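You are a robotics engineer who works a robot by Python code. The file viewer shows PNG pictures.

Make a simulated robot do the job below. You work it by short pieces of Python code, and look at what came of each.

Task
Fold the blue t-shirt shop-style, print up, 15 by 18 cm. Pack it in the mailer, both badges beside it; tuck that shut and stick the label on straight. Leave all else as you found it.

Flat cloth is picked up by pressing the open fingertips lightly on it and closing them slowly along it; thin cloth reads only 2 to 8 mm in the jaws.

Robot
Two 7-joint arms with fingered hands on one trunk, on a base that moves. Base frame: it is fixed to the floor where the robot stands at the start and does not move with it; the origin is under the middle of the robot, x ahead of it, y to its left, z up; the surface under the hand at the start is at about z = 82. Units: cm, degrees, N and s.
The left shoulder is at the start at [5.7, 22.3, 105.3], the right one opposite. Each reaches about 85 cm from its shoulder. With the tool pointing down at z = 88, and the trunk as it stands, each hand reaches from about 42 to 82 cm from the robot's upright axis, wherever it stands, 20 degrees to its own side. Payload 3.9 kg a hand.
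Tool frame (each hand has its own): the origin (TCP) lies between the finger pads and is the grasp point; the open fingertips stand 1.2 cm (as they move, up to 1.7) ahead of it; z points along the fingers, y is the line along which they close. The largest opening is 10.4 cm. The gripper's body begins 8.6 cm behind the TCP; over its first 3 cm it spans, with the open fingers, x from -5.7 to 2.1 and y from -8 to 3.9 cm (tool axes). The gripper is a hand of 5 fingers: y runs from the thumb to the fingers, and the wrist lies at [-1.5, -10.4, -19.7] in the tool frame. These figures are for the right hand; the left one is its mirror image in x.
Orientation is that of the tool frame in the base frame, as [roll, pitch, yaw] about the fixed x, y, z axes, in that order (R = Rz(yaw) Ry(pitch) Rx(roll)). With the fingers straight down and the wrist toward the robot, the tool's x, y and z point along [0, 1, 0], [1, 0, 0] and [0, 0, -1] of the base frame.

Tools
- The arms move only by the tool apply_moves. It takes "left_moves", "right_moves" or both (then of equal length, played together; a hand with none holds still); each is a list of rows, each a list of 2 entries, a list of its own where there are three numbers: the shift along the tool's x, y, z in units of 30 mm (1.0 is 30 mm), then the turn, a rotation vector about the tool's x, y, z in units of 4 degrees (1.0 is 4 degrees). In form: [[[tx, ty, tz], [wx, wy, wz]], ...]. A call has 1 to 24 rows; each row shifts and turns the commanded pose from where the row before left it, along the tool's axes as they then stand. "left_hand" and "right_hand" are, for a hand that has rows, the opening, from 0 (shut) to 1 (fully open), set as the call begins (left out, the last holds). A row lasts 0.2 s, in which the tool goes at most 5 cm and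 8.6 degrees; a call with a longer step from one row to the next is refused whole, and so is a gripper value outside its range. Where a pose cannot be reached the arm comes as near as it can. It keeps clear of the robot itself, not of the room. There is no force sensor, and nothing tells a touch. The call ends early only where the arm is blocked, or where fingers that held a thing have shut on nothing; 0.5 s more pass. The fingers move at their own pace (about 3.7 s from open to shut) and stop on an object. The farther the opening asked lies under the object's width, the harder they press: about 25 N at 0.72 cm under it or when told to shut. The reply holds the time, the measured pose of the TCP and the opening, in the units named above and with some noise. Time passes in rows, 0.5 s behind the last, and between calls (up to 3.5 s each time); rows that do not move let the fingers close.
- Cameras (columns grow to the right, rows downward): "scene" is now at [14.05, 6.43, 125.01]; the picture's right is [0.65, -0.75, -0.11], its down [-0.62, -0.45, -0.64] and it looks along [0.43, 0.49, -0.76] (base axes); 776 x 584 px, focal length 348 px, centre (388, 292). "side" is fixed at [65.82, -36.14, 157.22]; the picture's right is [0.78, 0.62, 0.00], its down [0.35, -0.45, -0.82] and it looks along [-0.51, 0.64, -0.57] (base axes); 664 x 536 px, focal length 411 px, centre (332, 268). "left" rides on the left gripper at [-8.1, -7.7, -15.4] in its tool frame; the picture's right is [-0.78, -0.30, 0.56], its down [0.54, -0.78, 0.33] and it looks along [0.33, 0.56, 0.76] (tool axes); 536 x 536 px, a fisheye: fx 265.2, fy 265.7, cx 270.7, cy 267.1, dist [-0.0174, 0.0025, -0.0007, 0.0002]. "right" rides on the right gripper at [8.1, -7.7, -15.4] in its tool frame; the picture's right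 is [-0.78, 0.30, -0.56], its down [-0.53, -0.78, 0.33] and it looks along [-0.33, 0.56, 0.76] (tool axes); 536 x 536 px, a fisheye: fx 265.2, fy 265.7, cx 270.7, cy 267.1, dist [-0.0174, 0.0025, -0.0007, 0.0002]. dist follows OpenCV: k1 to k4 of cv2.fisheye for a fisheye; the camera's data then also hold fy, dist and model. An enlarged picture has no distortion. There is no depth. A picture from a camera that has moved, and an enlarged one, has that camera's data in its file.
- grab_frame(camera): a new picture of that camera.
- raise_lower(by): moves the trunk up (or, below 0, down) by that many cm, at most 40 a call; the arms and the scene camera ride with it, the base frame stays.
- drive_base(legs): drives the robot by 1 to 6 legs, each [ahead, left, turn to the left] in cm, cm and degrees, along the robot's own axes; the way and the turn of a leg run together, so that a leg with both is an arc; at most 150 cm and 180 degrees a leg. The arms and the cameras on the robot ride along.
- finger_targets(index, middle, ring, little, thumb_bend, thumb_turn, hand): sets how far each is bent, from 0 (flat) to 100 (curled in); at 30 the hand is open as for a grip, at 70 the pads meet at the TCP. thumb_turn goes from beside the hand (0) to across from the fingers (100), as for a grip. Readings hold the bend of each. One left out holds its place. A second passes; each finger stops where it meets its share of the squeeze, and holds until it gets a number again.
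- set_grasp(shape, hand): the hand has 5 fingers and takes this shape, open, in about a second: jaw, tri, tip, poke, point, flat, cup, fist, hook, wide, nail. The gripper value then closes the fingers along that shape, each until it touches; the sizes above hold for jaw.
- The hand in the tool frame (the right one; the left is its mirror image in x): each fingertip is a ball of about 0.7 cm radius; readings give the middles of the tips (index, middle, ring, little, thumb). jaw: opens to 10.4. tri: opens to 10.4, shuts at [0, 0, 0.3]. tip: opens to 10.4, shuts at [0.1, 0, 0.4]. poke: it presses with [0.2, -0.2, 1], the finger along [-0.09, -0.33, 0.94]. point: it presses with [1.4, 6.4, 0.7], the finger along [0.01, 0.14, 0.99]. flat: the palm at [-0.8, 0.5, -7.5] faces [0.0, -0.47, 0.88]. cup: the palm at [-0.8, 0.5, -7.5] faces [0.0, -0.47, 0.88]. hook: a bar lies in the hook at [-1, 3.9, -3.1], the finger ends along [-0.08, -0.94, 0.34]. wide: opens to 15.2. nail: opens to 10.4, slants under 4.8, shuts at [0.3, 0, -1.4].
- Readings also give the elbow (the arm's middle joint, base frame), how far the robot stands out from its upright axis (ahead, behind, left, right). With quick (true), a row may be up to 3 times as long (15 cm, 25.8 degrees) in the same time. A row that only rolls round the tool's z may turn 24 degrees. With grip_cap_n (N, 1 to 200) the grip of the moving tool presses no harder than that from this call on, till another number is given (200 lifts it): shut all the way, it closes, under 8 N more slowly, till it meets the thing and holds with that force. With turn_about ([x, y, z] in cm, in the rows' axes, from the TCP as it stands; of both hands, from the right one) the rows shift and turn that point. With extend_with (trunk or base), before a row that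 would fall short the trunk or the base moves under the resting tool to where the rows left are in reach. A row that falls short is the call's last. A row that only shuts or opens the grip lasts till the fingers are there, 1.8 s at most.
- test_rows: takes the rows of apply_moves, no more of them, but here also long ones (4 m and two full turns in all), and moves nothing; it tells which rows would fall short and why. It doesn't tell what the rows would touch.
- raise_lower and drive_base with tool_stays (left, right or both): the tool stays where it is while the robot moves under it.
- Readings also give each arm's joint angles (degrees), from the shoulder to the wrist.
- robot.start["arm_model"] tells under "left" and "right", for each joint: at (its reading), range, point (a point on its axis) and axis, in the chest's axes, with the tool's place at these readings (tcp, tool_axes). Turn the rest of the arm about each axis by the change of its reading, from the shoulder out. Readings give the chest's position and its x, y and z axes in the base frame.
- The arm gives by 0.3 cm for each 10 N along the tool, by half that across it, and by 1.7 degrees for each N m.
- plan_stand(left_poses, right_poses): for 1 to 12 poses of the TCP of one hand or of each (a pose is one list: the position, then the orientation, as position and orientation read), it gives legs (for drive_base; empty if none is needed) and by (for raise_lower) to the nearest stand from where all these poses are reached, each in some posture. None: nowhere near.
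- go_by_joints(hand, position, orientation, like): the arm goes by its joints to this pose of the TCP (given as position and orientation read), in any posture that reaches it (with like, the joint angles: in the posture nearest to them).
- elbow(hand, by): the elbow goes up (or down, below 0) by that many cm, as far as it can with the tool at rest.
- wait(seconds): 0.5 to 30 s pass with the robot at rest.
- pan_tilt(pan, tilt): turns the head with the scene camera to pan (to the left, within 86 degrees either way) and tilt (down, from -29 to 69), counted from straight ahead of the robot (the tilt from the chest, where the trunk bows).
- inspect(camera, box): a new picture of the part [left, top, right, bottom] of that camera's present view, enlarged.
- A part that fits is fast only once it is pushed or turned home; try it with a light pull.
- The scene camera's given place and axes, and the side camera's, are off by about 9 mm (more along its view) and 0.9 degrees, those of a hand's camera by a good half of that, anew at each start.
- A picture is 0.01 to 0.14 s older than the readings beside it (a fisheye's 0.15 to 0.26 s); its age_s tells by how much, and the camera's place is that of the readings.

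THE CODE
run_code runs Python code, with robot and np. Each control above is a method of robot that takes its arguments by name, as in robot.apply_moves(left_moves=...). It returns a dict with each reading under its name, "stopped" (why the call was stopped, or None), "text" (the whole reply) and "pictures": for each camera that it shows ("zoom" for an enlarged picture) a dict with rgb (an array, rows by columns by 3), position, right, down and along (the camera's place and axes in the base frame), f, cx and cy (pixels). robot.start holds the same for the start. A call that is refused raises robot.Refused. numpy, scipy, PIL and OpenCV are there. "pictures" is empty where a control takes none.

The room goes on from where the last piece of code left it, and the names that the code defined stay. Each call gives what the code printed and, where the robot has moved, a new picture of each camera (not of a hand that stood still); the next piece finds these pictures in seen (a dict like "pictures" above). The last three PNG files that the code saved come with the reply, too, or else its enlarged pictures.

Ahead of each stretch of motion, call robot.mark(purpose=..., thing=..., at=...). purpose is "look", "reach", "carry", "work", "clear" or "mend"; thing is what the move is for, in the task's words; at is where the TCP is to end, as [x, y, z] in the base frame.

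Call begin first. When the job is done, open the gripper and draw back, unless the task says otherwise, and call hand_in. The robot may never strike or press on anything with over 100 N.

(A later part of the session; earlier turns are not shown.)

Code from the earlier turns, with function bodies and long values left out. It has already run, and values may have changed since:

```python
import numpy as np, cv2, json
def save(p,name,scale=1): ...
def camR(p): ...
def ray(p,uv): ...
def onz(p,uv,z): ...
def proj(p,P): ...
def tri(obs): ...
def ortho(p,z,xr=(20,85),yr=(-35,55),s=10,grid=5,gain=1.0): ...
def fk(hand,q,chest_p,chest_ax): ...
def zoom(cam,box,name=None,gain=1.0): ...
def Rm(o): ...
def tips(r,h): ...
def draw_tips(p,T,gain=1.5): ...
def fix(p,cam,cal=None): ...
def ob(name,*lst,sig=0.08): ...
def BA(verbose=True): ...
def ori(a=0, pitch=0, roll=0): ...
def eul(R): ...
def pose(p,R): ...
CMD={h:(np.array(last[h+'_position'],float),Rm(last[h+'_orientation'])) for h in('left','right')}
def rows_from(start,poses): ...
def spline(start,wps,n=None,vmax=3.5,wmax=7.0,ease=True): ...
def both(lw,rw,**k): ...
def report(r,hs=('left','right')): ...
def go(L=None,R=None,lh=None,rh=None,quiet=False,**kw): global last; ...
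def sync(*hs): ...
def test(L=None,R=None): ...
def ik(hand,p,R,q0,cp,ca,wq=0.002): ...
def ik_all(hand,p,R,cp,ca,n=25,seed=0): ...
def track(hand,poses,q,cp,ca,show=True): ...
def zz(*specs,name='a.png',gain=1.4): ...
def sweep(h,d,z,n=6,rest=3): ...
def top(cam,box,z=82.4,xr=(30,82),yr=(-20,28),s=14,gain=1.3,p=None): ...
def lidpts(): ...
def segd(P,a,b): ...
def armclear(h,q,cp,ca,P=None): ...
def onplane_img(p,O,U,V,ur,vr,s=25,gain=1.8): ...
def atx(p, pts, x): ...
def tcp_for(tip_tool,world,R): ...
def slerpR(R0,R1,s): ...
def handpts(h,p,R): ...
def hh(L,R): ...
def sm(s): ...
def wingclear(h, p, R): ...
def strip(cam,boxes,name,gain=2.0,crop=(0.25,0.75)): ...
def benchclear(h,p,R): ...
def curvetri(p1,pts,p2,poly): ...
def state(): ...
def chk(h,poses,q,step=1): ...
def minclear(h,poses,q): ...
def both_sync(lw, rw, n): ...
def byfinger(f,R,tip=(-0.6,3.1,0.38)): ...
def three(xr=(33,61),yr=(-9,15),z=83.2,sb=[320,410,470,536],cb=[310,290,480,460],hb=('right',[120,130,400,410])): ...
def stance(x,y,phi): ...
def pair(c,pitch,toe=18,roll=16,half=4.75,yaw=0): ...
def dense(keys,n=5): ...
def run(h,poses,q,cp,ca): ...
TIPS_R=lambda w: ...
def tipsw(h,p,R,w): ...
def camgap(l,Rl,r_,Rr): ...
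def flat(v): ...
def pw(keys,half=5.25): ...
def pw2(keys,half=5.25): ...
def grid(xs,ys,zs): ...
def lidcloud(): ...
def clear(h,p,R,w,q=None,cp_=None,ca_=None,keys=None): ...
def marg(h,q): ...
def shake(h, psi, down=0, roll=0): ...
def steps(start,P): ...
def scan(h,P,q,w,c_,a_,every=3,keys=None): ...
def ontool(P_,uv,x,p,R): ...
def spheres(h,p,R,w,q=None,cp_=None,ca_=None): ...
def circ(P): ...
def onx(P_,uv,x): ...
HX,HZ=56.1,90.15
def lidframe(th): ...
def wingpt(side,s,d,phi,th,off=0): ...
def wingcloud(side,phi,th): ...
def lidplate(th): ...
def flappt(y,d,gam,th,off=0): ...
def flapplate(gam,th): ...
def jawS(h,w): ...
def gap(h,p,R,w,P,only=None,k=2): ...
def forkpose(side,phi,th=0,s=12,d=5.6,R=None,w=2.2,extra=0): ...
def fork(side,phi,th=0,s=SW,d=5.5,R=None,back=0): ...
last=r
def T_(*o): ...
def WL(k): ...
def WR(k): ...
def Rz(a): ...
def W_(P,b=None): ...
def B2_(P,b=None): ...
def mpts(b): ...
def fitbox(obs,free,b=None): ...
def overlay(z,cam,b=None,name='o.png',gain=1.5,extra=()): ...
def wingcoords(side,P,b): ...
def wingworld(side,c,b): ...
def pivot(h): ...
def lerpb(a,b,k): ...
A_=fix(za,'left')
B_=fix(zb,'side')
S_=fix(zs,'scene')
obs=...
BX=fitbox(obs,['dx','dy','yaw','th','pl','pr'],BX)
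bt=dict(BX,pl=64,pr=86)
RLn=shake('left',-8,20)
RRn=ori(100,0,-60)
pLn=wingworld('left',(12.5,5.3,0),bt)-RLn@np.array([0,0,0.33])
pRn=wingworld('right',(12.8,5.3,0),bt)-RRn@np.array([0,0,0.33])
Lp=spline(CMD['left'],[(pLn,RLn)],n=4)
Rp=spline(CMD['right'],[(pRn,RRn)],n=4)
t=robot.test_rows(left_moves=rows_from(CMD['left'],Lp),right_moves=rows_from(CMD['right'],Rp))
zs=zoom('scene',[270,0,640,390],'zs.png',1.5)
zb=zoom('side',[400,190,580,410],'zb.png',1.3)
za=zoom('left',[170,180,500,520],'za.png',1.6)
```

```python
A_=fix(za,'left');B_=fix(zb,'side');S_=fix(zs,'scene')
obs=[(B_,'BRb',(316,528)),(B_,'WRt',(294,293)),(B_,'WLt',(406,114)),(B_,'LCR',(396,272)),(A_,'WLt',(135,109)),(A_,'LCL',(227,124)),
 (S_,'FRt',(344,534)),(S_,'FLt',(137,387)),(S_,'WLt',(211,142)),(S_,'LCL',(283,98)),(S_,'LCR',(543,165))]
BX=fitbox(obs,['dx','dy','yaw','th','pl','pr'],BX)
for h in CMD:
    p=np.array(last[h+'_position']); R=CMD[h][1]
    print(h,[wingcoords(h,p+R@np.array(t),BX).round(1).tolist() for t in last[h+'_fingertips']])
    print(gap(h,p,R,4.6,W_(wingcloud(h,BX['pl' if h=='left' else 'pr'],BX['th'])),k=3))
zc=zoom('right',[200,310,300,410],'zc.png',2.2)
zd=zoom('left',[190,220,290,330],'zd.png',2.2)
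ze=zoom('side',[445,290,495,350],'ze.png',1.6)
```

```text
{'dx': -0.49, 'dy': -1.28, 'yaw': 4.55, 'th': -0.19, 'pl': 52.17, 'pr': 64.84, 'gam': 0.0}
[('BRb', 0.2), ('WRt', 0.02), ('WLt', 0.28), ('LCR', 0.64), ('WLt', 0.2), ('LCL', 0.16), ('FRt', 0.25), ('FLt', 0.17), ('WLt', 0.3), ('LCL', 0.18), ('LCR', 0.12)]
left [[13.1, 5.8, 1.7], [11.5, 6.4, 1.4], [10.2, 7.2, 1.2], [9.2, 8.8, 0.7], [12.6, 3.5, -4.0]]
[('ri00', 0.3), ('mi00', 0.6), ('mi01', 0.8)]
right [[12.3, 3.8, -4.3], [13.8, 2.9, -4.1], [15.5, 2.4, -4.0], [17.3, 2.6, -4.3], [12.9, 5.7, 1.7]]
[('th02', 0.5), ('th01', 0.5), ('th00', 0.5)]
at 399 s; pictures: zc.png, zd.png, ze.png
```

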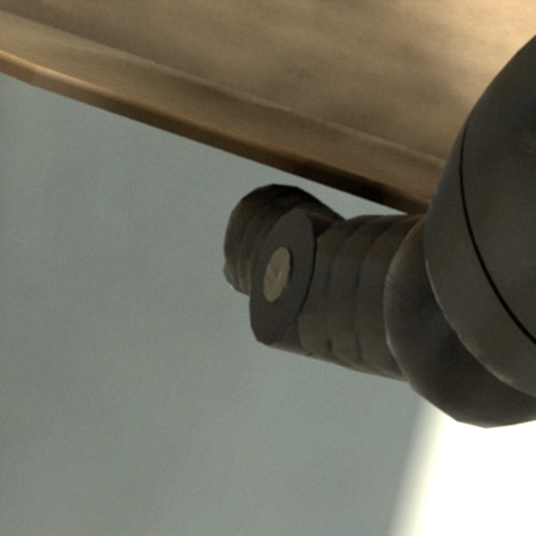

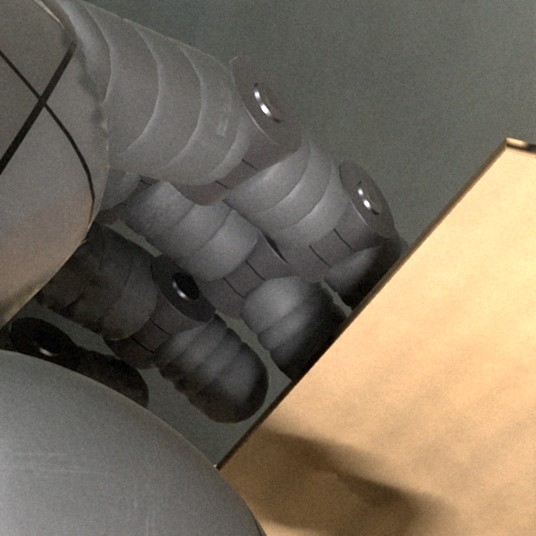

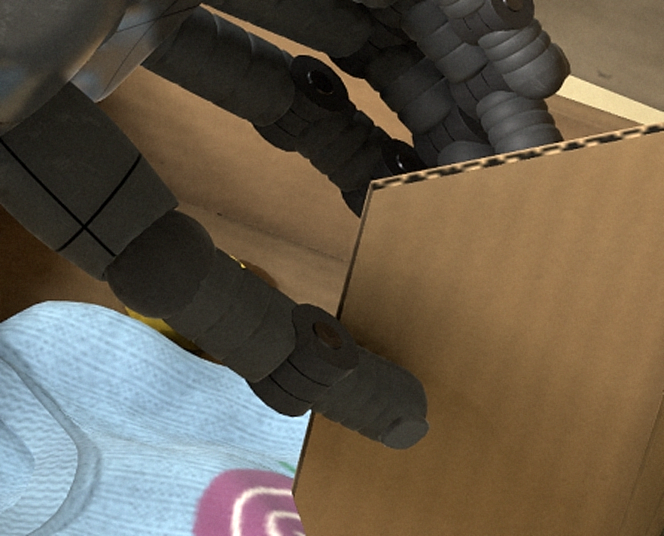

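```python
cp,ca,qL,qR=state()
BOXP=np.vstack([grid([34.75,35.1,55.9,56.2],np.arange(26.6,53.4,.5),np.arange(82.5,90.2,.5)+.15),grid(np.arange(34.8,56.3,.5),[26.6,27.4,52.5,53.3],np.arange(82.5,90.2,.5)+.15)])
def clouds(b):
    return dict(lid=W_(lidplate(b['th']),b),flap=W_(flapplate(b['gam'],b['th']),b),box=W_(BOXP,b),wl=W_(wingcloud('left',b['pl'],b['th']),b),wr=W_(wingcloud('right',b['pr'],b['th']),b))
PV=np.array([0,0,0.33])
for th in (30,42,50):
    b=dict(BX,th=th,pl=94,pr=94,dx=0.5); cl=clouds(b)
    for h,s,Rs in (('left',13,[shake('left',-12,d) for d in (20,5)]),('right',13,[ori(a,0,ro) for a,ro in ((105,-60),(105,-75),(105,-88),(118,-80))])):
        for R in Rs:
            p=wingworld(h,(s,5.3,0),b)-R@PV; q,e=ik(h,p,R,qL if h=='left' else qR,cp,ca)
            print(th,h,p.round(1),{k:gap(h,p,R,0.3,cl[k],k=1)[0] for k in ('lid','flap','box')},gap(h,p,R,0.3,cl['wl' if h=='left' else 'wr'],lambda n:n[2:4] not in('00','01'),k=1),round(e,2),q.round(0),fk(h,q,cp,ca)[2][3].round(0))
```

```text
30 left [44.3 50.6 98.9] {'lid': ('ix00', 3.8), 'flap': ('ix11', 8.0), 'box': ('li00', 4.3)} [('th02', 0.2)] 0.0 [ 57.  40. -37. 116.  23. -61. 116.] [-2. 48. 89.]
30 left [44.2 50.6 98.8] {'lid': ('ix00', 3.9), 'flap': ('ix00', 8.1), 'box': ('li00', 3.6)} [('th02', 0.2)] 0.0 [ 45.  35. -29. 116.  12. -46. 122.] [-3. 45. 84.]
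30 right [46.2 26.6 98.9] {'lid': ('li00', 1.6), 'flap': ('li11', 3.5), 'box': ('ix00', 7.3)} [('th02', 0.9)] 0.0 [108.  32. -86. 136.  35. -90.  19.] [ 57.  -6. 109.]
30 right [46.2 26.6 98.9] {'lid': ('li00', 2.6), 'flap': ('li01', 4.2), 'box': ('ix00', 7.3)} [('th02', 0.9)] 0.0 [107.  28. -96. 140.  16. -98.  18.] [ 57.  -4. 109.]
30 right [46.2 26.6 98.8] {'lid': ('ri00', 3.4), 'flap': ('li00', 4.7), 'box': ('ix3', 7.1)} [('li10', 0.9)] 0.0 [ 107.   25. -106.  140.   -1. -104.   15.] [ 56.  -2. 108.]
30 right [46.2 26.5 98.8] {'lid': ('li00', 3.1), 'flap': ('li00', 4.4), 'box': ('ix00', 7.3)} [('li10', 0.5)] 0.54 [102.  39. -95. 143.   6. -81.   8.] [ 58. -10. 106.]
42 left [42.7 50.5 96.4] {'lid': ('ix00', 3.7), 'flap': ('cam', 6.4), 'box': ('li00', 1.8)} [('th12', 0.1)] 0.0 [ 52.  42. -36. 118.  21. -58. 117.] [-5. 48. 88.]
42 left [42.7 50.5 96.3] {'lid': ('ix00', 3.8), 'flap': ('th11', 8.1), 'box': ('li00', 1.1)} [('th02', 0.2)] 0.0 [ 39.  36. -27. 117.  10. -43. 122.] [-6. 44. 82.]
42 right [44.7 26.4 96.4] {'lid': ('li00', 1.0), 'flap': ('li21', 2.3), 'box': ('ix00', 4.9)} [('th02', 0.9)] 0.0 [106.  29. -89. 138.  30. -94.  22.] [ 57.  -4. 108.]
42 right [44.6 26.4 96.4] {'lid': ('li00', 1.8), 'flap': ('li11', 3.6), 'box': ('ix00', 4.8)} [('th02', 0.9)] 0.0 [ 105.   25. -100.  140.   11. -102.   20.] [ 56.  -2. 107.]
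42 right [44.6 26.4 96.3] {'lid': ('li00', 2.7), 'flap': ('li01', 4.2), 'box': ('ix3', 4.4)} [('li10', 0.9)] 0.0 [ 104.   20. -110.  140.   -5. -108.   18.] [ 55.   0. 107.]
42 right [44.6 26.4 96.3] {'lid': ('li00', 2.2), 'flap': ('li10', 3.9), 'box': ('ix00', 4.8)} [('li10', 0.6)] 0.89 [ 98.  35. -99. 143.  -1. -85.  10.] [ 58.  -7. 104.]
50 left [42.  50.5 94.6] {'lid': ('ix00', 3.7), 'flap': ('cam', 4.3), 'box': ('li00', -0.0)} [('th12', -0.3)] 0.0 [ 49.  43. -36. 119.  19. -56. 118.] [-6. 47. 87.]
50 left [42.  50.5 94.5] {'lid': ('ix00', 3.8), 'flap': ('th12', 7.5), 'box': ('li00', -0.6)} [('th11', 0.2)] 0.0 [ 35.  36. -26. 117.   9. -40. 122.] [-7. 43. 82.]
50 right [43.9 26.4 94.6] {'lid': ('li00', 0.6), 'flap': ('li22', 1.3), 'box': ('ix00', 3.1)} [('th02', 0.9)] 0.0 [103.  28. -91. 139.  26. -95.  24.] [ 57.  -4. 107.]
50 right [43.9 26.4 94.5] {'lid': ('li00', 1.3), 'flap': ('li20', 3.0), 'box': ('ix00', 3.1)} [('th02', 0.9)] 0.0 [ 103.   23. -102.  140.    8. -104.   22.] [ 56.  -1. 106.]
50 right [43.9 26.4 94.5] {'lid': ('li00', 2.1), 'flap': ('li10', 3.8), 'box': ('ix3', 2.6)} [('th02', 0.9)] 0.0 [ 102.   18. -113.  139.   -7. -111.   19.] [ 55.   1. 106.]
50 right [43.9 26.3 94.5] {'lid': ('li00', 1.7), 'flap': ('li11', 3.4), 'box': ('ix00', 3.1)} [('mi21', 0.6)] 0.79 [  97.   33. -103.  143.   -5.  -87.   12.] [ 58.  -7. 103.]
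at 399 s; pictures: none, as the robot has not moved
```

```python
cp,ca,qL,qR=state()
SP={'left':15.3,'right':13.2}; DP=5.2
Ra={'left':shake('left',-20,20),'right':ori(108,0,-60)}
Rb={'left':shake('left',-8,17),'right':ori(101,0,-63)}
def pinchpose(h,b,R,c=None): return (wingworld(h,c if c is not None else (SP[h],DP,0),b)-R@PV,R)
b0_=dict(BX,pl=BX['pl']+3,pr=BX['pr']+3)
B1=dict(BX,dx=1.0,dy=-0.5,yaw=4.5,th=24,pl=97,pr=97)
P={}
for h in CMD:
    P[h]=spline(CMD[h],[pinchpose(h,b0_,Ra[h])],n=4); P[h]+=[P[h][-1]]*4
    for k in [0.05,0.15,0.28,0.42,0.56,0.70,0.83,0.94,1.0]:
        b=lerpb(b0_,B1,k); b['th']=BX['th']+(24-BX['th'])*k**1.5
        P[h].append(pinchpose(h,b,slerpR(Ra[h],Rb[h],k)))
    q=qL if h=='left' else qR
    for p,R in P[h]: q,e=ik(h,p,R,q,cp,ca)
    print(h,P[h][3][0].round(1),p.round(1),round(e,2),q.round(0),steps(CMD[h],P[h]))
t=robot.test_rows(left_moves=rows_from(CMD['left'],P['left']),right_moves=rows_from(CMD['right'],P['right'])); assert 'every row' in t['text'],t['text']
robot.mark(purpose='work',thing='mailer',at=P['right'][-1][0].round(1).tolist())
r=go(L=P['left'],R=P['right'],lh=0,rh=0,grip_cap_n=10)
zs=zoom('scene',[270,0,640,390],'zs.png',1.5)
zb=zoom('side',[380,190,560,410],'zb.png',1.3)
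overlay(zb,'side',B1,name='o1.png',gain=1.2);overlay(zs,'scene',B1,name='o2.png')
```

```text
left [ 49.9  54.6 105.6] [ 44.9  51.1 102.1] 0.0 [ 60.  36. -35. 116.  19. -66. 118.] (np.float64(1.1), np.float64(3.5))
right [ 51.7  24.7 103.5] [ 47.6  27.7 100.3] 0.0 [110.  29. -87. 133.  33. -94.  19.] (np.float64(1.0), np.float64(2.3))
t 403.0 stopped: None
  left [ 44.63  51.4  102.32] err [-0.3   0.25  0.2 ] [ 0.  -0.5  0.5] open 0.0 bend [69.0, 71.0, 69.0, 72.0, 68.0, 100.0] elbow [-0.2, 48.4, 89.1] q [60.3, 35.9, -35.5, 115.6, 18.8, -66.1, 119.4]
     tips [[45.2, 51.68, 102.83], [44.71, 51.84, 101.3], [43.97, 52.37, 99.75], [42.19, 51.9, 98.54], [44.87, 50.3, 102.27]]
  right [ 47.54  27.76 100.42] err [-0.11  0.06  0.16] [ 0.2 -0.1 -0. ] open 0.27 bend [70.0, 71.0, 72.0, 72.0, 65.0, 100.0] elbow [56.5, -4.9, 110.4] q [109.7, 29.9, -87.1, 132.7, 32.9, -93.2, 18.6]
     tips [[47.61, 28.0, 99.77], [48.11, 28.32, 101.26], [48.68, 28.11, 102.87], [48.4, 27.99, 104.89], [48.0, 26.67, 100.32]]
at 403 s; pictures: scene, right, left, side, zb.png, o1.png, o2.png
```

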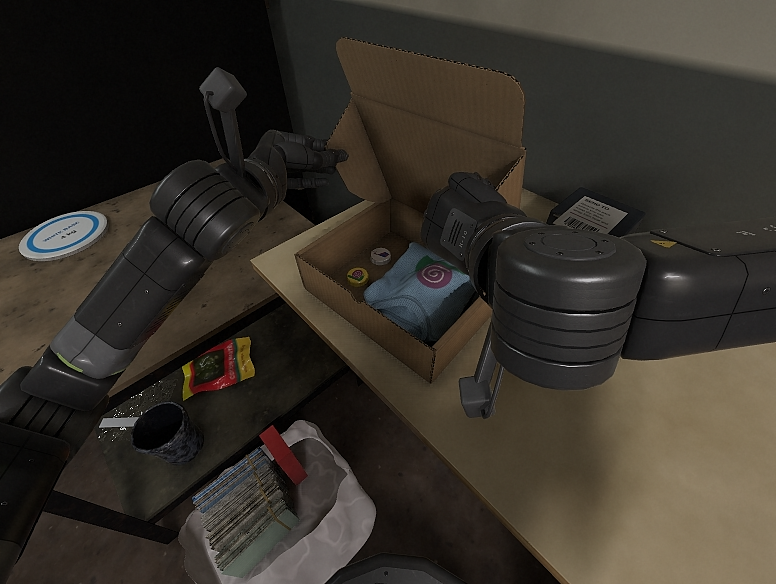

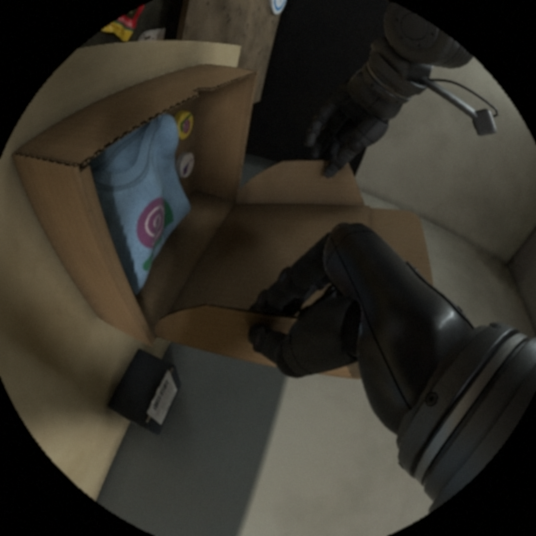

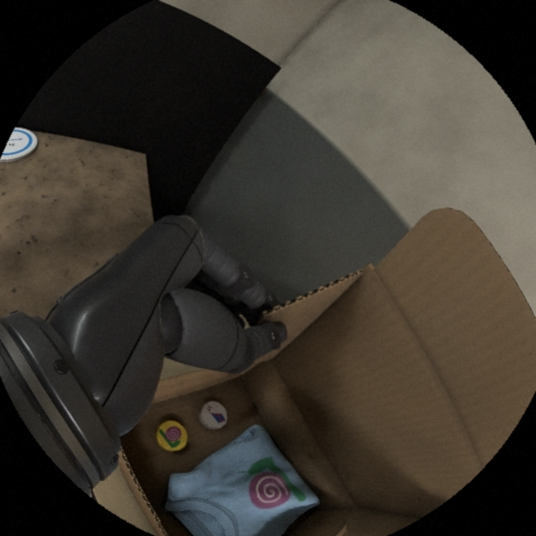

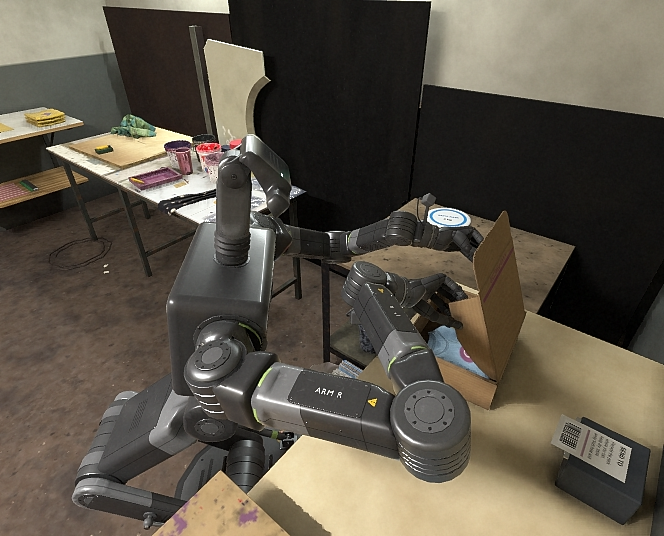

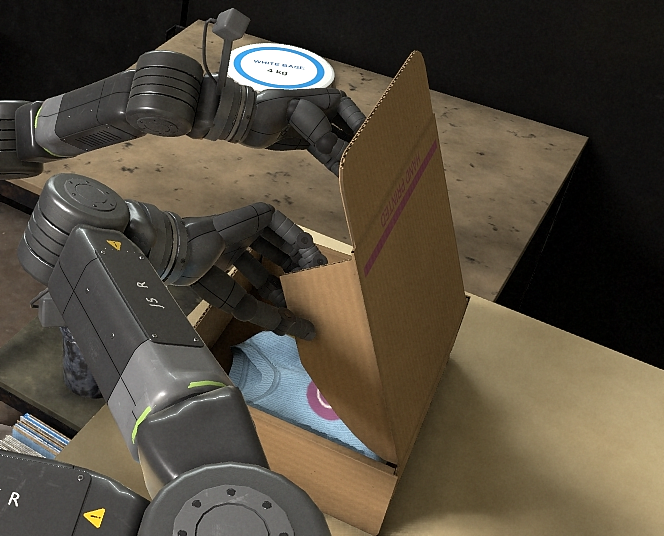

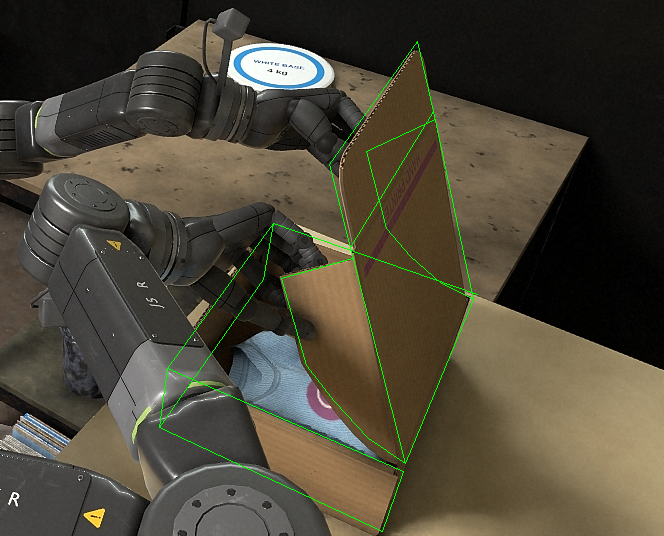

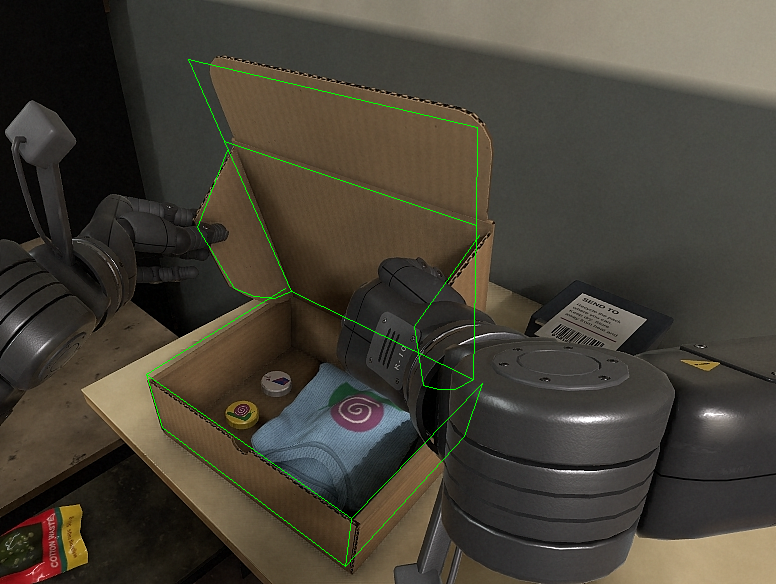

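```python
za=zoom('left',[190,190,480,500],'za.png',1.8)
zc=zoom('right',[120,40,400,390],'zc.png',1.8)
zs=zoom('scene',[270,0,640,390],'zs.png',1.5)
```

```text
at 403 s; pictures: za.png, zc.png, zs.png
```

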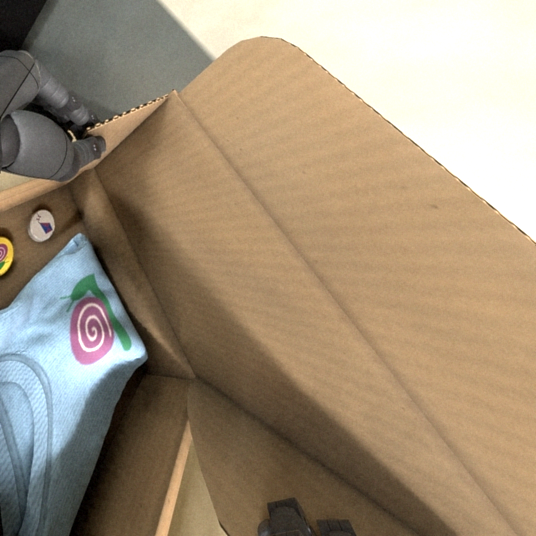

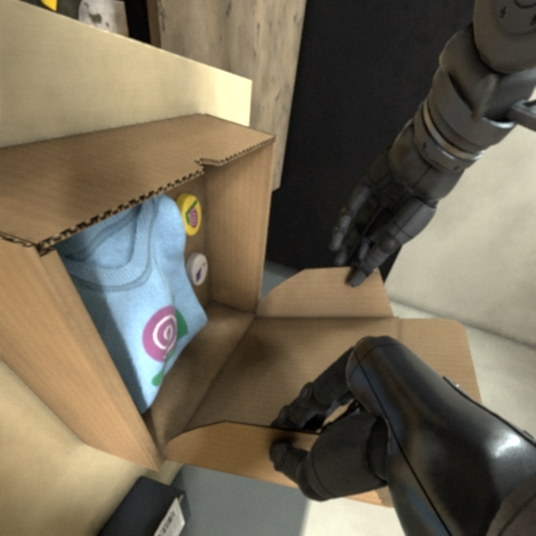

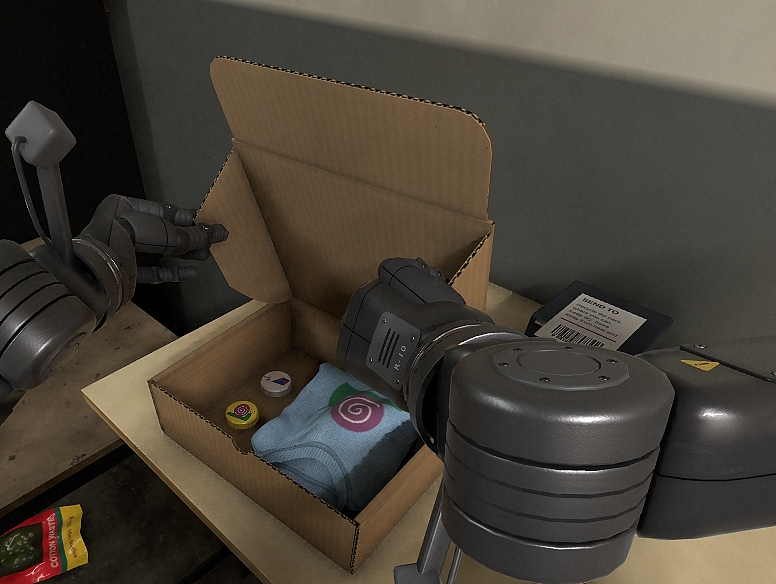

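```python
A_=fix(za,'left');B_=fix(zb,'side');S_=fix(zs,'scene');C_=fix(zc,'right')
obs=[(B_,'WRt',(280,274)),(B_,'LCR',(353,250)),(B_,'LCL',(434,113)),(B_,'BLt',(469,296)),(B_,'BRt',(396,476)),(A_,'WLt',(85,131)),(A_,'LCL',(175,90)),(A_,'HR',(194,379)),
 (C_,'FLt',(274,137)),(C_,'FLb',(206,114)),(C_,'WLd',(303,269)),(C_,'LCL',(399,318)),(C_,'WRd',(222,421)),(C_,'BRt',(160,470)),
 (S_,'FRt',(357,524)),(S_,'FRb',(352,573)),(S_,'FLt',(148,381)),(S_,'WLt',(194,219)),(S_,'WLd',(230,286)),(S_,'LCL',(233,139)),(S_,'LCR',(493,222))]
BX=fitbox(obs,['dx','dy','yaw','th','pl','pr'],B1)
for h in CMD:
    p=np.array(last[h+'_position']); R=CMD[h][1]
    print(h,wingcoords(h,p+R@pivot(h),BX).round(2),[wingcoords(h,p+R@np.array(t),BX).round(1).tolist() for t in last[h+'_fingertips']])
overlay(zc,'right',name='o1.png',gain=1.8)
```

```text
{'dx': 0.63, 'dy': -1.32, 'yaw': 4.8, 'th': 21.82, 'pl': 86.75, 'pr': 99.76, 'gam': 0.0}
[('WRt', 0.35), ('LCR', 0.08), ('LCL', 0.09), ('BLt', 0.16), ('BRt', 0.04), ('WLt', 0.23), ('LCL', 0.13), ('HR', 0.6), ('FLt', 0.34), ('FLb', 0.85), ('WLd', 0.28), ('LCL', 0.22), ('WRd', 0.29), ('BRt', 0.15), ('FRt', 0.29), ('FRb', 0.27), ('FLt', 0.04), ('WLt', 0.2), ('WLd', 0.05), ('LCL', 0.12), ('LCR', 0.11)]
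left [15.26  5.47 -0.22] [[15.6, 5.0, 0.4], [14.4, 6.0, 0.6], [13.2, 7.3, 1.1], [12.8, 9.4, 0.7], [15.3, 5.6, -0.9]]
right [13.06  5.41 -0.14] [[12.6, 5.9, -0.7], [13.8, 4.9, -1.1], [15.1, 3.8, -1.1], [17.1, 3.3, -1.1], [13.1, 5.2, 0.6]]
at 403 s; pictures: o1.png
```

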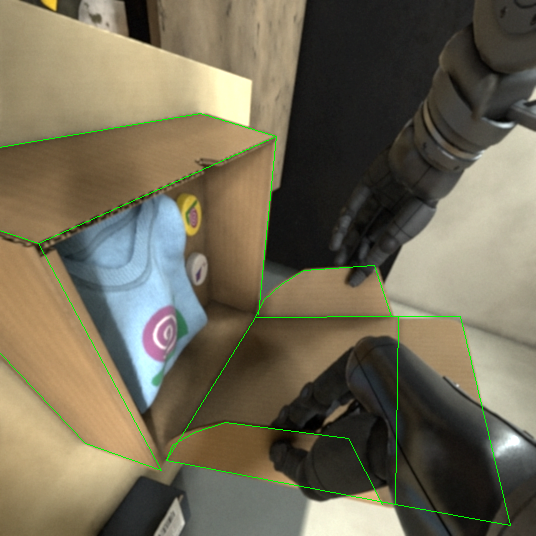

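```python
cp,ca,qL,qR=state()
wc={'left':np.array([15.26,5.47,-0.1]),'right':np.array([13.06,5.41,-0.05])}
Rc={'left':shake('left',-10,14),'right':ori(100,0,-68)}
P={}
ths=[23,25.5,29,33,37,41,45,48.5,51,52.5]
for h in CMD:
    off=CMD[h][0]+CMD[h][1]@PV-wingworld(h,wc[h],BX); P[h]=[]
    for i,th in enumerate(ths):
        k=min(1,(i+1)/3); b=dict(BX,th=th,pl=BX['pl']+8*k,pr=BX['pr']+7*k)
        R=slerpR(CMD[h][1],Rc[h],(th-22)/30.5); P[h].append((wingworld(h,wc[h],b)+off-R@PV,R))
    q=qL if h=='left' else qR
    for p,R in P[h]: q,e=ik(h,p,R,q,cp,ca)
    cl=clouds(b)
    print(h,off.round(2),p.round(1),round(e,2),q.round(0),{k:gap(h,p,R,0.3,cl[k],k=1)[0] for k in ('lid','flap','box')})
B1=b
t=robot.test_rows(left_moves=rows_from(CMD['left'],P['left']),right_moves=rows_from(CMD['right'],P['right'])); assert 'every row' in t['text'],t['text']
r=go(L=P['left'],R=P['right'])
zs=zoom('scene',[250,60,620,420],'zs.png',1.6)
zb=zoom('side',[360,220,540,420],'zb.png',1.3)
zc=zoom('right',[100,40,400,390],'zc.png',1.8)
```

```text
left [ 0.31 -0.03 -0.26] [40.3 50.  94.9] 0.0 [ 42.  43. -32. 123.  12. -53. 124.] {'lid': ('ix00', 3.9), 'flap': ('th12', 6.1), 'box': ('li00', 0.1)}
right [ 0.05  0.46 -0.19] [43.9 28.  93.9] 0.0 [ 104.   20.  -99.  134.   18. -104.   27.] {'lid': ('li00', 0.7), 'flap': ('li22', 1.9), 'box': ('th00', 3.0)}
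t 405.7 stopped: None
  left [40.02 50.31 95.11] err [-0.32  0.3   0.17] [-0.1 -0.3  0.4] open 0.0 bend [69.0, 71.0, 70.0, 72.0, 68.0, 100.0] elbow [-8.3, 46.1, 85.6] q [42.4, 44.0, -32.2, 123.0, 11.9, -53.0, 125.3]
     tips [[40.57, 50.57, 95.65], [40.24, 50.58, 93.92], [39.53, 51.29, 92.45], [37.78, 50.85, 91.21], [40.13, 49.26, 95.02]]
  right [43.87 28.04 94.01] err [-0.02  0.    0.07] [-0.   0.1 -0.2] open 0.27 bend [70.0, 71.0, 72.0, 72.0, 65.0, 100.0] elbow [54.8, 0.7, 106.9] q [103.2, 20.0, -98.3, 134.6, 17.6, -104.1, 26.4]
     tips [[44.0, 28.29, 93.37], [44.38, 28.57, 94.9], [44.81, 28.33, 96.55], [44.36, 28.21, 98.54], [44.23, 26.76, 93.86]]
at 406 s; pictures: scene, right, left, side, zs.png, zb.png, zc.png
```

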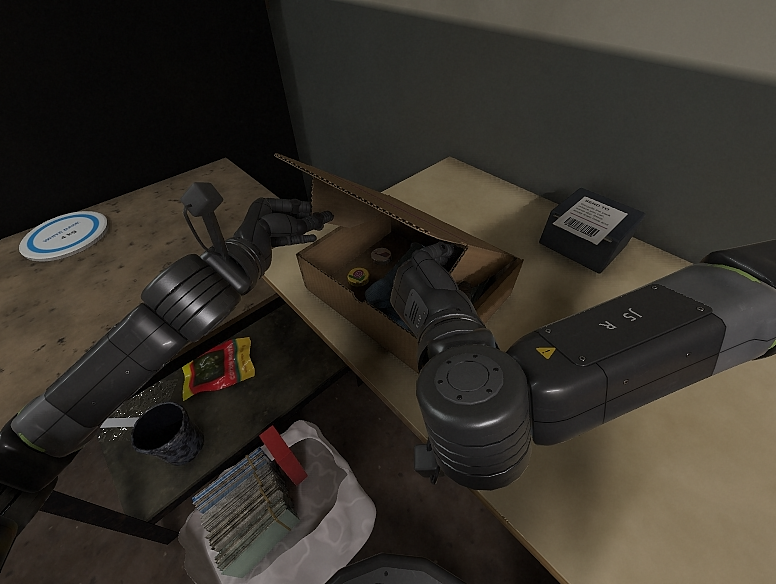

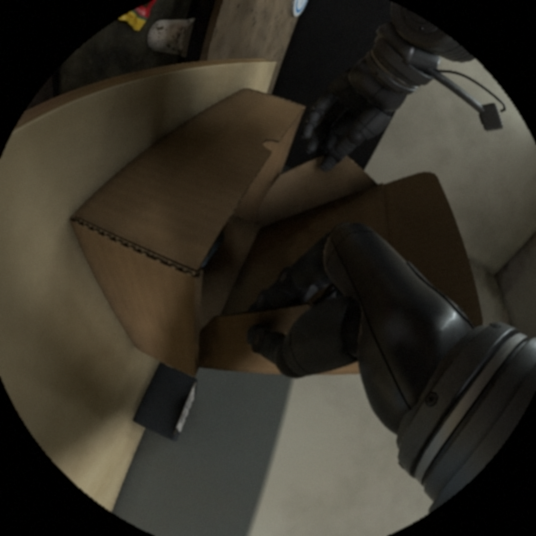

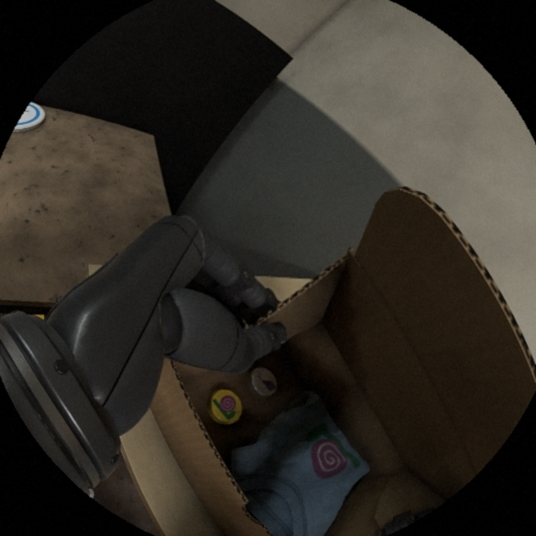

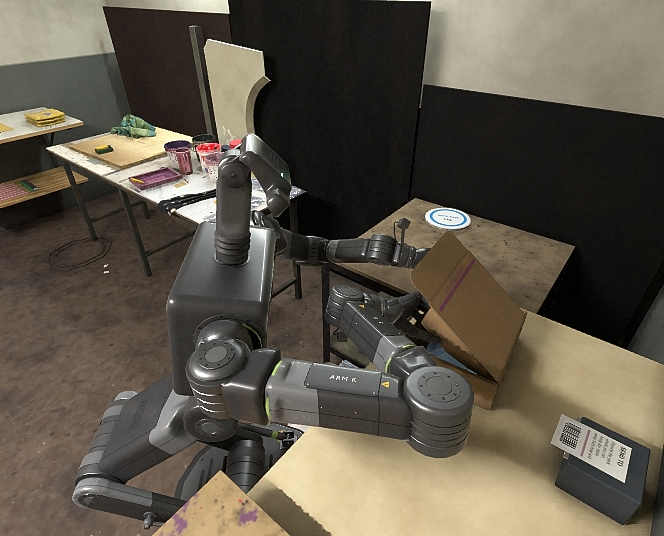

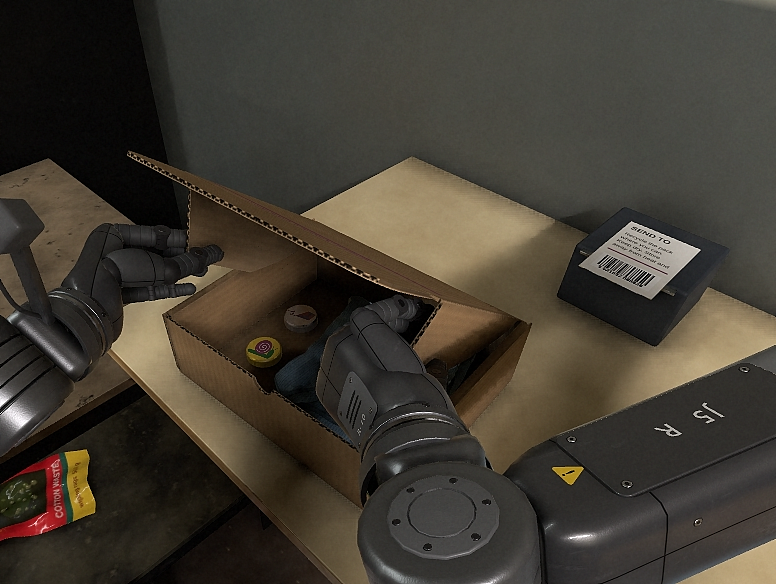

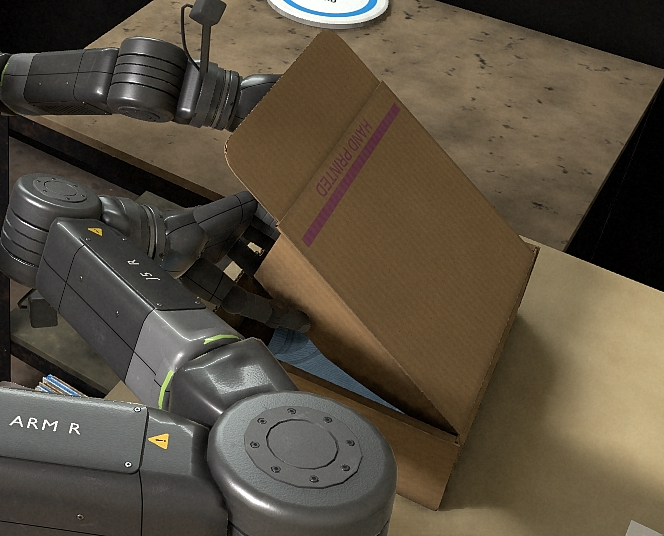

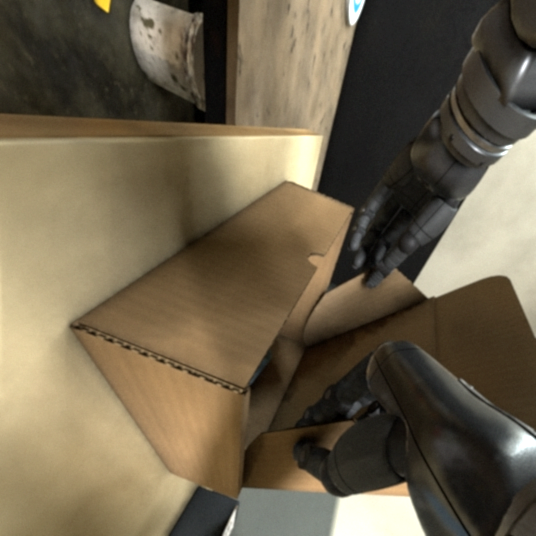

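```python
B_=fix(zb,'side');S_=fix(zs,'scene');C_=fix(zc,'right')
obs=[(B_,'LCR',(277,224)),(B_,'LCL',(383,81)),(B_,'BLt',(539,248)),(B_,'BRb',(438,510)),(B_,'BRt',(459,444)),
 (C_,'FLt',(354,209)),(C_,'FRb',(72,326)),(C_,'FRt',(246,391)),(C_,'WLt',(396,268)),(C_,'LCL',(434,297)),(C_,'WRd',(262,433)),(C_,'BRt',(237,499)),
 (S_,'FLt',(163,315)),(S_,'BRt',(531,324)),(S_,'WLd',(250,271))]
BX=fitbox(obs,['dx','dy','yaw','th','pl','pr'],B1)
for h in CMD:
    p=np.array(last[h+'_position']); R=CMD[h][1]
    print(h,wingcoords(h,p+R@pivot(h),BX).round(2),[wingcoords(h,p+R@np.array(t),BX).round(1).tolist() for t in last[h+'_fingertips']])
zoom('scene',[320,185,400,255],'z1.png',2.5);zoom('right',[235,140,325,240],'z2.png',2.5);zoom('side',[440,350,505,410],'z3.png',1.6);
```

```text
{'dx': 0.79, 'dy': -1.5, 'yaw': 4.82, 'th': 51.76, 'pl': 95.55, 'pr': 108.54, 'gam': 0.0}
[('LCR', 0.16), ('LCL', 0.13), ('BLt', 0.06), ('BRb', 0.28), ('BRt', 0.17), ('FLt', 0.15), ('FRb', 0.2), ('FRt', 0.27), ('WLt', 1.39), ('LCL', 0.12), ('WRd', 0.36), ('BRt', 0.46), ('FLt', 0.11), ('BRt', 0.06), ('WLd', 0.32)]
left [15.28  5.85  0.14] [[15.4, 5.1, 0.7], [14.6, 6.6, 0.9], [14.2, 8.1, 1.8], [14.8, 10.2, 1.7], [15.5, 6.1, -0.5]]
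right [13.    5.76  0.1 ] [[12.8, 6.4, -0.4], [13.4, 5.2, -1.1], [14.1, 3.6, -1.4], [15.7, 2.4, -1.7], [13.0, 5.5, 0.9]]
at 406 s; pictures: z1.png, z2.png, z3.png
```

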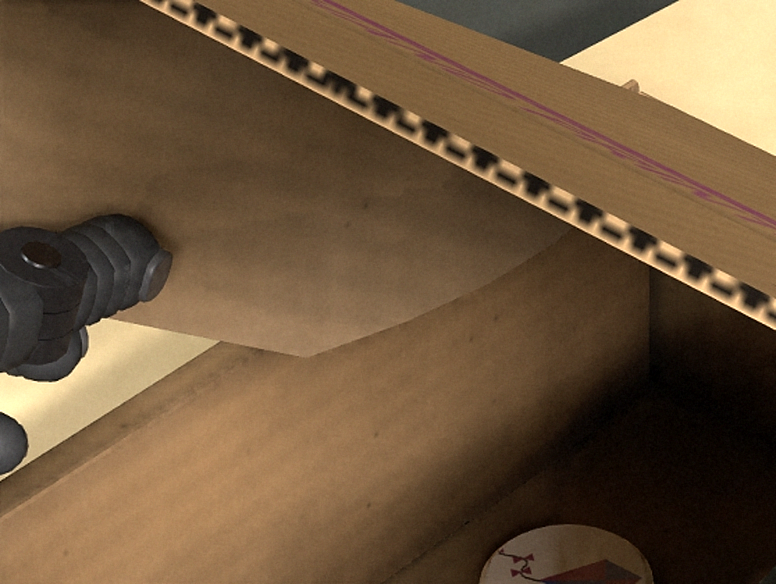

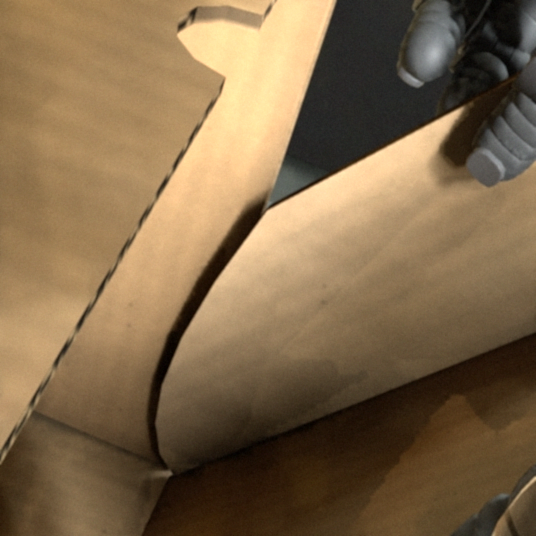

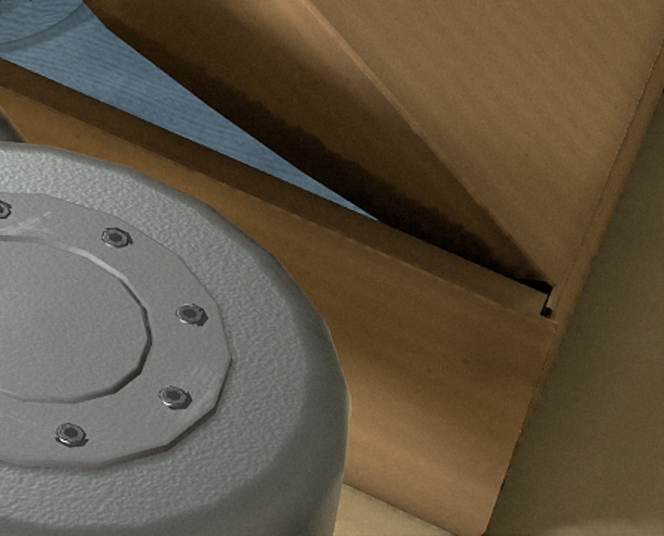

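```python
cp,ca,qL,qR=state()
Bq=dict(BX,pl=91,pr=91)
cl=clouds(Bq); ALL=np.vstack(list(cl.values()))
def lidpt(s,y,b,off=0):
    u,n=lidframe(b['th']); return W_(np.array([HX,y,HZ])+s*u-off*n,b)
RQ=ori(82,0,0)
def Qpose(b,s=8.0,y=37.5,press=0.0,R=None,w=0.0):
    R=RQ if R is None else R; ex=0; Pl=W_(lidplate(b['th']),b)
    for _ in range(3):
        p=lidpt(s,y,b,0.95+ex)-R@np.array([0.3,0,0.35]); ex-=gap('right',p,R,w,Pl,k=1)[0][1]
    return lidpt(s,y,b,0.95+ex-press)-R@np.array([0.3,0,0.35]),R
pq,_=Qpose(Bq); print(pq)
RW=[(np.array([39.5,27.6,94.2]),ori(99,0,-66)),(np.array([36.8,26.0,94.3]),ori(96,0,-60)),(np.array([37.0,21.0,95.3]),ori(88,0,-42)),(np.array([42,19.8,98.5]),ori(83,0,-18)),(np.array([49,24.5,101.5]),ori(82,0,-3)),(pq+[1.0,-1.5,3.2],RQ),(pq+[0.2,0,0.6],RQ)]
Rp=spline(CMD['right'],RW,n=22); print(steps(CMD['right'],Rp))
q=qR
for i,(p,R) in enumerate(Rp):
    q,e=ik('right',p,R,q,cp,ca)
    print(i,p.round(1),gap('right',p,R,3.4 if i<14 else 1.0,ALL),round(e,2),q.round(0))
```

```text
[51.68056375 36.38375087 96.19785652]
(np.float64(3.2), np.float64(5.6))
0 [43.1 28.  94. ] [('th00', -0.7), ('th01', -0.4)] 0.0 [ 103.   18.  -98.  134.   18. -106.   27.]
1 [41.7 27.9 94.1] [('th00', -0.7), ('th01', -0.4)] 0.0 [ 103.   15.  -97.  135.   19. -109.   28.]
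2 [39.7 27.6 94.2] [('th00', 0.2), ('th01', 0.5)] 0.0 [ 102.   12.  -95.  135.   21. -113.   29.]
3 [37.2 26.5 94.3] [('th00', 2.3), ('ix00', 2.6)] 0.0 [ 110.    7.  -97.  135.   34. -114.   42.]
4 [36.8 25.  94.4] [('ri00', 1.9), ('mi00', 2.4)] 0.0 [ 111.    8.  -94.  137.   40. -114.   47.]
5 [36.8 23.2 94.7] [('ri00', 0.9), ('ri01', 1.5)] 0.0 [ 111.   11.  -91.  139.   46. -114.   50.]
6 [36.9 21.7 95. ] [('ri01', 1.3), ('ri00', 1.3)] 0.0 [ 110.   14.  -86.  141.   51. -114.   53.]
7 [37.  20.9 95.4] [('ri10', 1.4), ('ri01', 1.5)] 0.0 [ 109.   17.  -82.  141.   56. -113.   54.]
8 [37.6 20.5 95.9] [('ri10', 1.2), ('li3', 1.2)] 0.0 [ 108.   21.  -77.  140.   59. -110.   53.]
9 [38.7 20.1 96.7] [('li20', 0.8), ('li21', 0.8)] 0.0 [ 107.   26.  -73.  139.   63. -106.   51.]
10 [40.2 19.9 97.5] [('ri20', 0.6), ('li20', 0.8)] 0.0 [ 105.   32.  -69.  137.   67. -102.   48.]
11 [41.7 19.8 98.4] [('mi20', 0.6), ('ix20', 0.6)] 0.0 [104.  36. -65. 134.  71. -99.  45.]
12 [43.7 20.3 99.4] [('ix20', -0.1), ('ix11', 0.4)] 0.0 [102.  40. -62. 129.  75. -95.  40.]
13 [ 46.2  21.9 100.6] [('ix10', 0.4), ('ix01', 0.5)] 0.0 [101.  41. -60. 122.  77. -92.  34.]
14 [ 48.5  23.8 101.4] [('ix00', 1.7), ('ix01', 1.9)] 0.0 [100.  40. -59. 113.  80. -89.  29.]
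15 [ 49.9  26.  101.4] [('ix00', 2.5), ('ix01', 2.9)] 0.0 [100.  38. -59. 107.  80. -88.  26.]
16 [ 51.1  28.8 101.1] [('ix00', 3.2), ('th00', 3.2)] 0.0 [100.  34. -61. 100.  78. -86.  23.]
17 [ 52.1  31.8 100.5] [('ix00', 3.5), ('th00', 3.5)] 0.0 [ 99.  30. -62.  93.  77. -84.  20.]
18 [52.6 34.2 99.8] [('ix00', 3.3), ('th00', 3.3)] 0.0 [ 99.  27. -63.  88.  76. -82.  18.]
19 [52.6 35.4 98.8] [('ix00', 2.6), ('th00', 2.6)] 0.0 [ 98.  25. -64.  86.  75. -81.  18.]
20 [52.2 36.1 97.5] [('ix00', 1.4), ('th00', 1.4)] 0.0 [ 97.  24. -64.  86.  74. -80.  19.]
21 [51.9 36.4 96.8] [('ix00', 0.7), ('th00', 0.7)] 0.0 [ 97.  24. -65.  86.  73. -79.  19.]
at 406 s; pictures: none, as the robot has not moved
```

```python
RW=[(np.array([39.3,27.2,94.1]),ori(101,0,-66)),(np.array([36.3,25.5,94.2]),ori(101,0,-61)),(np.array([36.3,20.0,95.2]),ori(96,0,-45)),(np.array([42,18.0,98.8]),ori(87,0,-20)),(np.array([49.5,23.5,101.8]),ori(82,0,-3)),(pq+[1.0,-1.5,3.2],RQ),(pq+[0.2,0,0.6],RQ)]
Rp=spline(CMD['right'],RW,n=22)
print(min(gap('right',p,R,3.4,ALL,k=1)[0][1] for p,R in Rp[3:19]))
tests={'Lpre':('left',(30,42,106),ori(-8,80,0)),'Lflap':('left',(35.5,41,104),ori(-8,80,0)),'Lend':('left',(35.5,41,90),ori(-8,70,0)),
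 'Rlab':('right',(70.8,22.5,89.7),ori(35,60,0)),'Rput':('right',(43,36,93),ori(40,60,0)),'Rput2':('right',(44,36,93),ori(52,60,0))}
for nm,(c_,a_) in {'now':(cp,ca),'up10':(np.array(cp)+[0,0,10],ca),'up16':(np.array(cp)+[0,0,16],ca),'turn32':stance(6.1,-0.23,32),'back5':stance(2.4,-3.55,41.7),'back5turn':stance(2.4,-3.55,35)}.items():
    q=qR; Q=[];E=[]
    for p,R in [CMD['right']]+Rp:
        q,e=ik('right',p,R,q,c_,a_); Q.append(q);E.append(e)
    Q=np.array(Q); print(nm,'exit: e',round(max(E),2),'J4max',Q[:,3].max().round(),'J6min',Q[:,5].min().round(),'J2min',Q[:,1].min().round(),'elbz',min(fk('right',q,c_,a_)[2][3][2] for q in Q).round())
    for k,(h,p,R) in tests.items():
        q0=np.array([80,30,-80,110,-20,-70,80.]) if h=='right' else np.array([40,40,-30,125,20,-45,40.])
        q,e=ik(h,np.array(p,float),R,q0,c_,a_)
        print('     ',k,round(e,2),q.round(0),marg(h,q),fk(h,q,c_,a_)[2][3].round(0))
print(last['trunk travel left (down, up)'] if 'trunk travel left (down, up)' in last else '', last['text'][-400:])
```

```text
1.5
now exit: e 1.07 J4max 143.0 J6min -114.0 J2min 9.0 elbz 102.0
      Lpre 0.0 [ 21.  61. -10. 130.  24.  10.  48.] 14 [-19.  45.  90.]
      Lflap 0.0 [ 33.  51. -24. 125.  21.   6.  43.] 19 [-14.  45.  87.]
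      Lend 0.0 [ 23.  53. -32. 117.  15.  15.  38.] 27 [-16.  43.  85.]
      Rlab 0.0 [ 69.  56. -80. 112. -33. -64. 102.] 32 [ 56. -21.  95.]
      Rput 0.0 [  70.   13.  -86.  118.  -37. -102.   78.] 13 [50.  1. 89.]
      Rput2 0.0 [ 70.  23. -85. 123. -33. -86.  82.] 21 [53. -4. 90.]
up10 exit: e 1.71 J4max 143.0 J6min -114.0 J2min 9.0 elbz 103.0
      Lpre 0.0 [ 10.  55. -14. 123.  18.  23.  40.] 21 [-20.  41.  96.]
      Lflap 0.0 [ 21.  47. -26. 117.  15.  20.  37.] 27 [-15.  42.  93.]
      Lend 0.0 [ 19.  46. -36. 103.  11.  28.  33.] 41 [-16.  40.  92.]
      Rlab 0.0 [ 62.  51. -87. 101. -47. -66. 116.] 43 [ 55. -20. 102.]
      Rput 0.0 [ 60.  14. -93. 109. -47. -97.  88.] 18 [48. -1. 95.]
      Rput2 0.0 [ 62.  24. -93. 113. -46. -81.  93.] 31 [51. -6. 96.]
up16 exit: e 1.02 J4max 143.0 J6min -111.0 J2min 10.0 elbz 108.0
      Lpre 0.0 [  8.  52. -19. 116.  15.  32.  36.] 28 [-20.  40. 100.]
      Lflap 0.0 [ 18.  44. -29. 109.  13.  29.  34.] 35 [-15.  40.  98.]
      Lend 0.0 [ 18.  42. -39.  93.   9.  37.  31.] 51 [-14.  39.  96.]
      Rlab 0.0 [ 60.  46. -91.  91. -53. -68. 124.] 47 [ 54. -18. 106.]
      Rput 0.0 [ 56.  14. -96. 100. -51. -94.  96.] 21 [46. -2. 99.]
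      Rput2 0.0 [ 58.  22. -97. 105. -53. -80. 101.] 35 [ 50.  -6. 100.]
turn32 exit: e 0.0 J4max 141.0 J6min -113.0 J2min 3.0 elbz 101.0
      Lpre 0.0 [-11.  59.  22. 136.  18.  11.  54.] 8 [-19.  44.  89.]
      Lflap 0.0 [  9.  55.   0. 131.  21.   6.  43.] 13 [-14.  45.  87.]
      Lend 0.0 [ -1.  55.  -8. 123.  16.  16.  36.] 21 [-16.  43.  86.]
      Rlab 0.0 [ 71.  43. -80. 104. -33. -59.  99.] 40 [ 53. -22.  93.]
      Rput 0.0 [ 70.   5. -88. 112. -35. -96.  79.] 19 [48. -1. 89.]
      Rput2 0.0 [ 71.  14. -87. 117. -32. -79.  83.] 27 [50. -6. 90.]
back5 exit: e 0.0 J4max 140.0 J6min -109.0 J2min 15.0 elbz 104.0
      Lpre 0.0 [ 36.  59. -24. 120.  23.  12.  49.] 24 [-20.  44.  90.]
      Lflap 0.0 [ 43.  49. -33. 114.  20.  10.  45.] 30 [-14.  44.  88.]
      Lend 0.0 [ 35.  50. -40. 107.  14.  17.  42.] 37 [-16.  42.  86.]
      Rlab 0.0 [ 70.  52. -78. 102. -33. -58. 103.] 42 [ 52. -21.  95.]
      Rput 0.0 [ 72.  15. -84. 111. -34. -94.  81.] 21 [47. -2. 90.]
      Rput2 0.0 [ 72.  24. -83. 116. -30. -78.  85.] 28 [50. -7. 91.]
back5turn exit: e 0.0 J4max 136.0 J6min -104.0 J2min 8.0 elbz 105.0
      Lpre 0.0 [ 15.  62.  -3. 125.  23.  13.  49.] 19 [-20.  44.  90.]
      Lflap 0.0 [ 29.  54. -18. 120.  21.   9.  44.] 24 [-14.  44.  88.]
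      Lend 0.0 [ 21.  54. -25. 112.  16.  17.  39.] 32 [-16.  42.  86.]
      Rlab 0.0 [ 72.  41. -78.  96. -33. -54. 101.] 48 [ 51. -22.  94.]
      Rput 0.0 [ 72.   8. -85. 106. -33. -90.  82.] 25 [45. -3. 91.]
      Rput2 0.0 [ 73.  17. -85. 110. -30. -74.  86.] 34 [48. -8. 91.]
[-17.5, 21.6] oints allow a turn about the tool's z of: [350.0, -100.0]
right joints allow a turn about the tool's z of: [20.0, -160.0]
trunk travel left (down, up): [-17.5, 21.6]
robot x, y, heading: [6.11, -0.23, 41.7]
stands out: [61.0, 42.0, 52.0, 38.0]
chest position: [7.39, 0.91, 105.76]
chest axes: [[0.7357, 0.6565, -0.1666], [-0.6659, 0.746, -0.0012], [0.1235, 0.1118, 0.986]]
head pan, tilt: [5.1, 37.9]
at 406 s; pictures: none, as the robot has not moved
```

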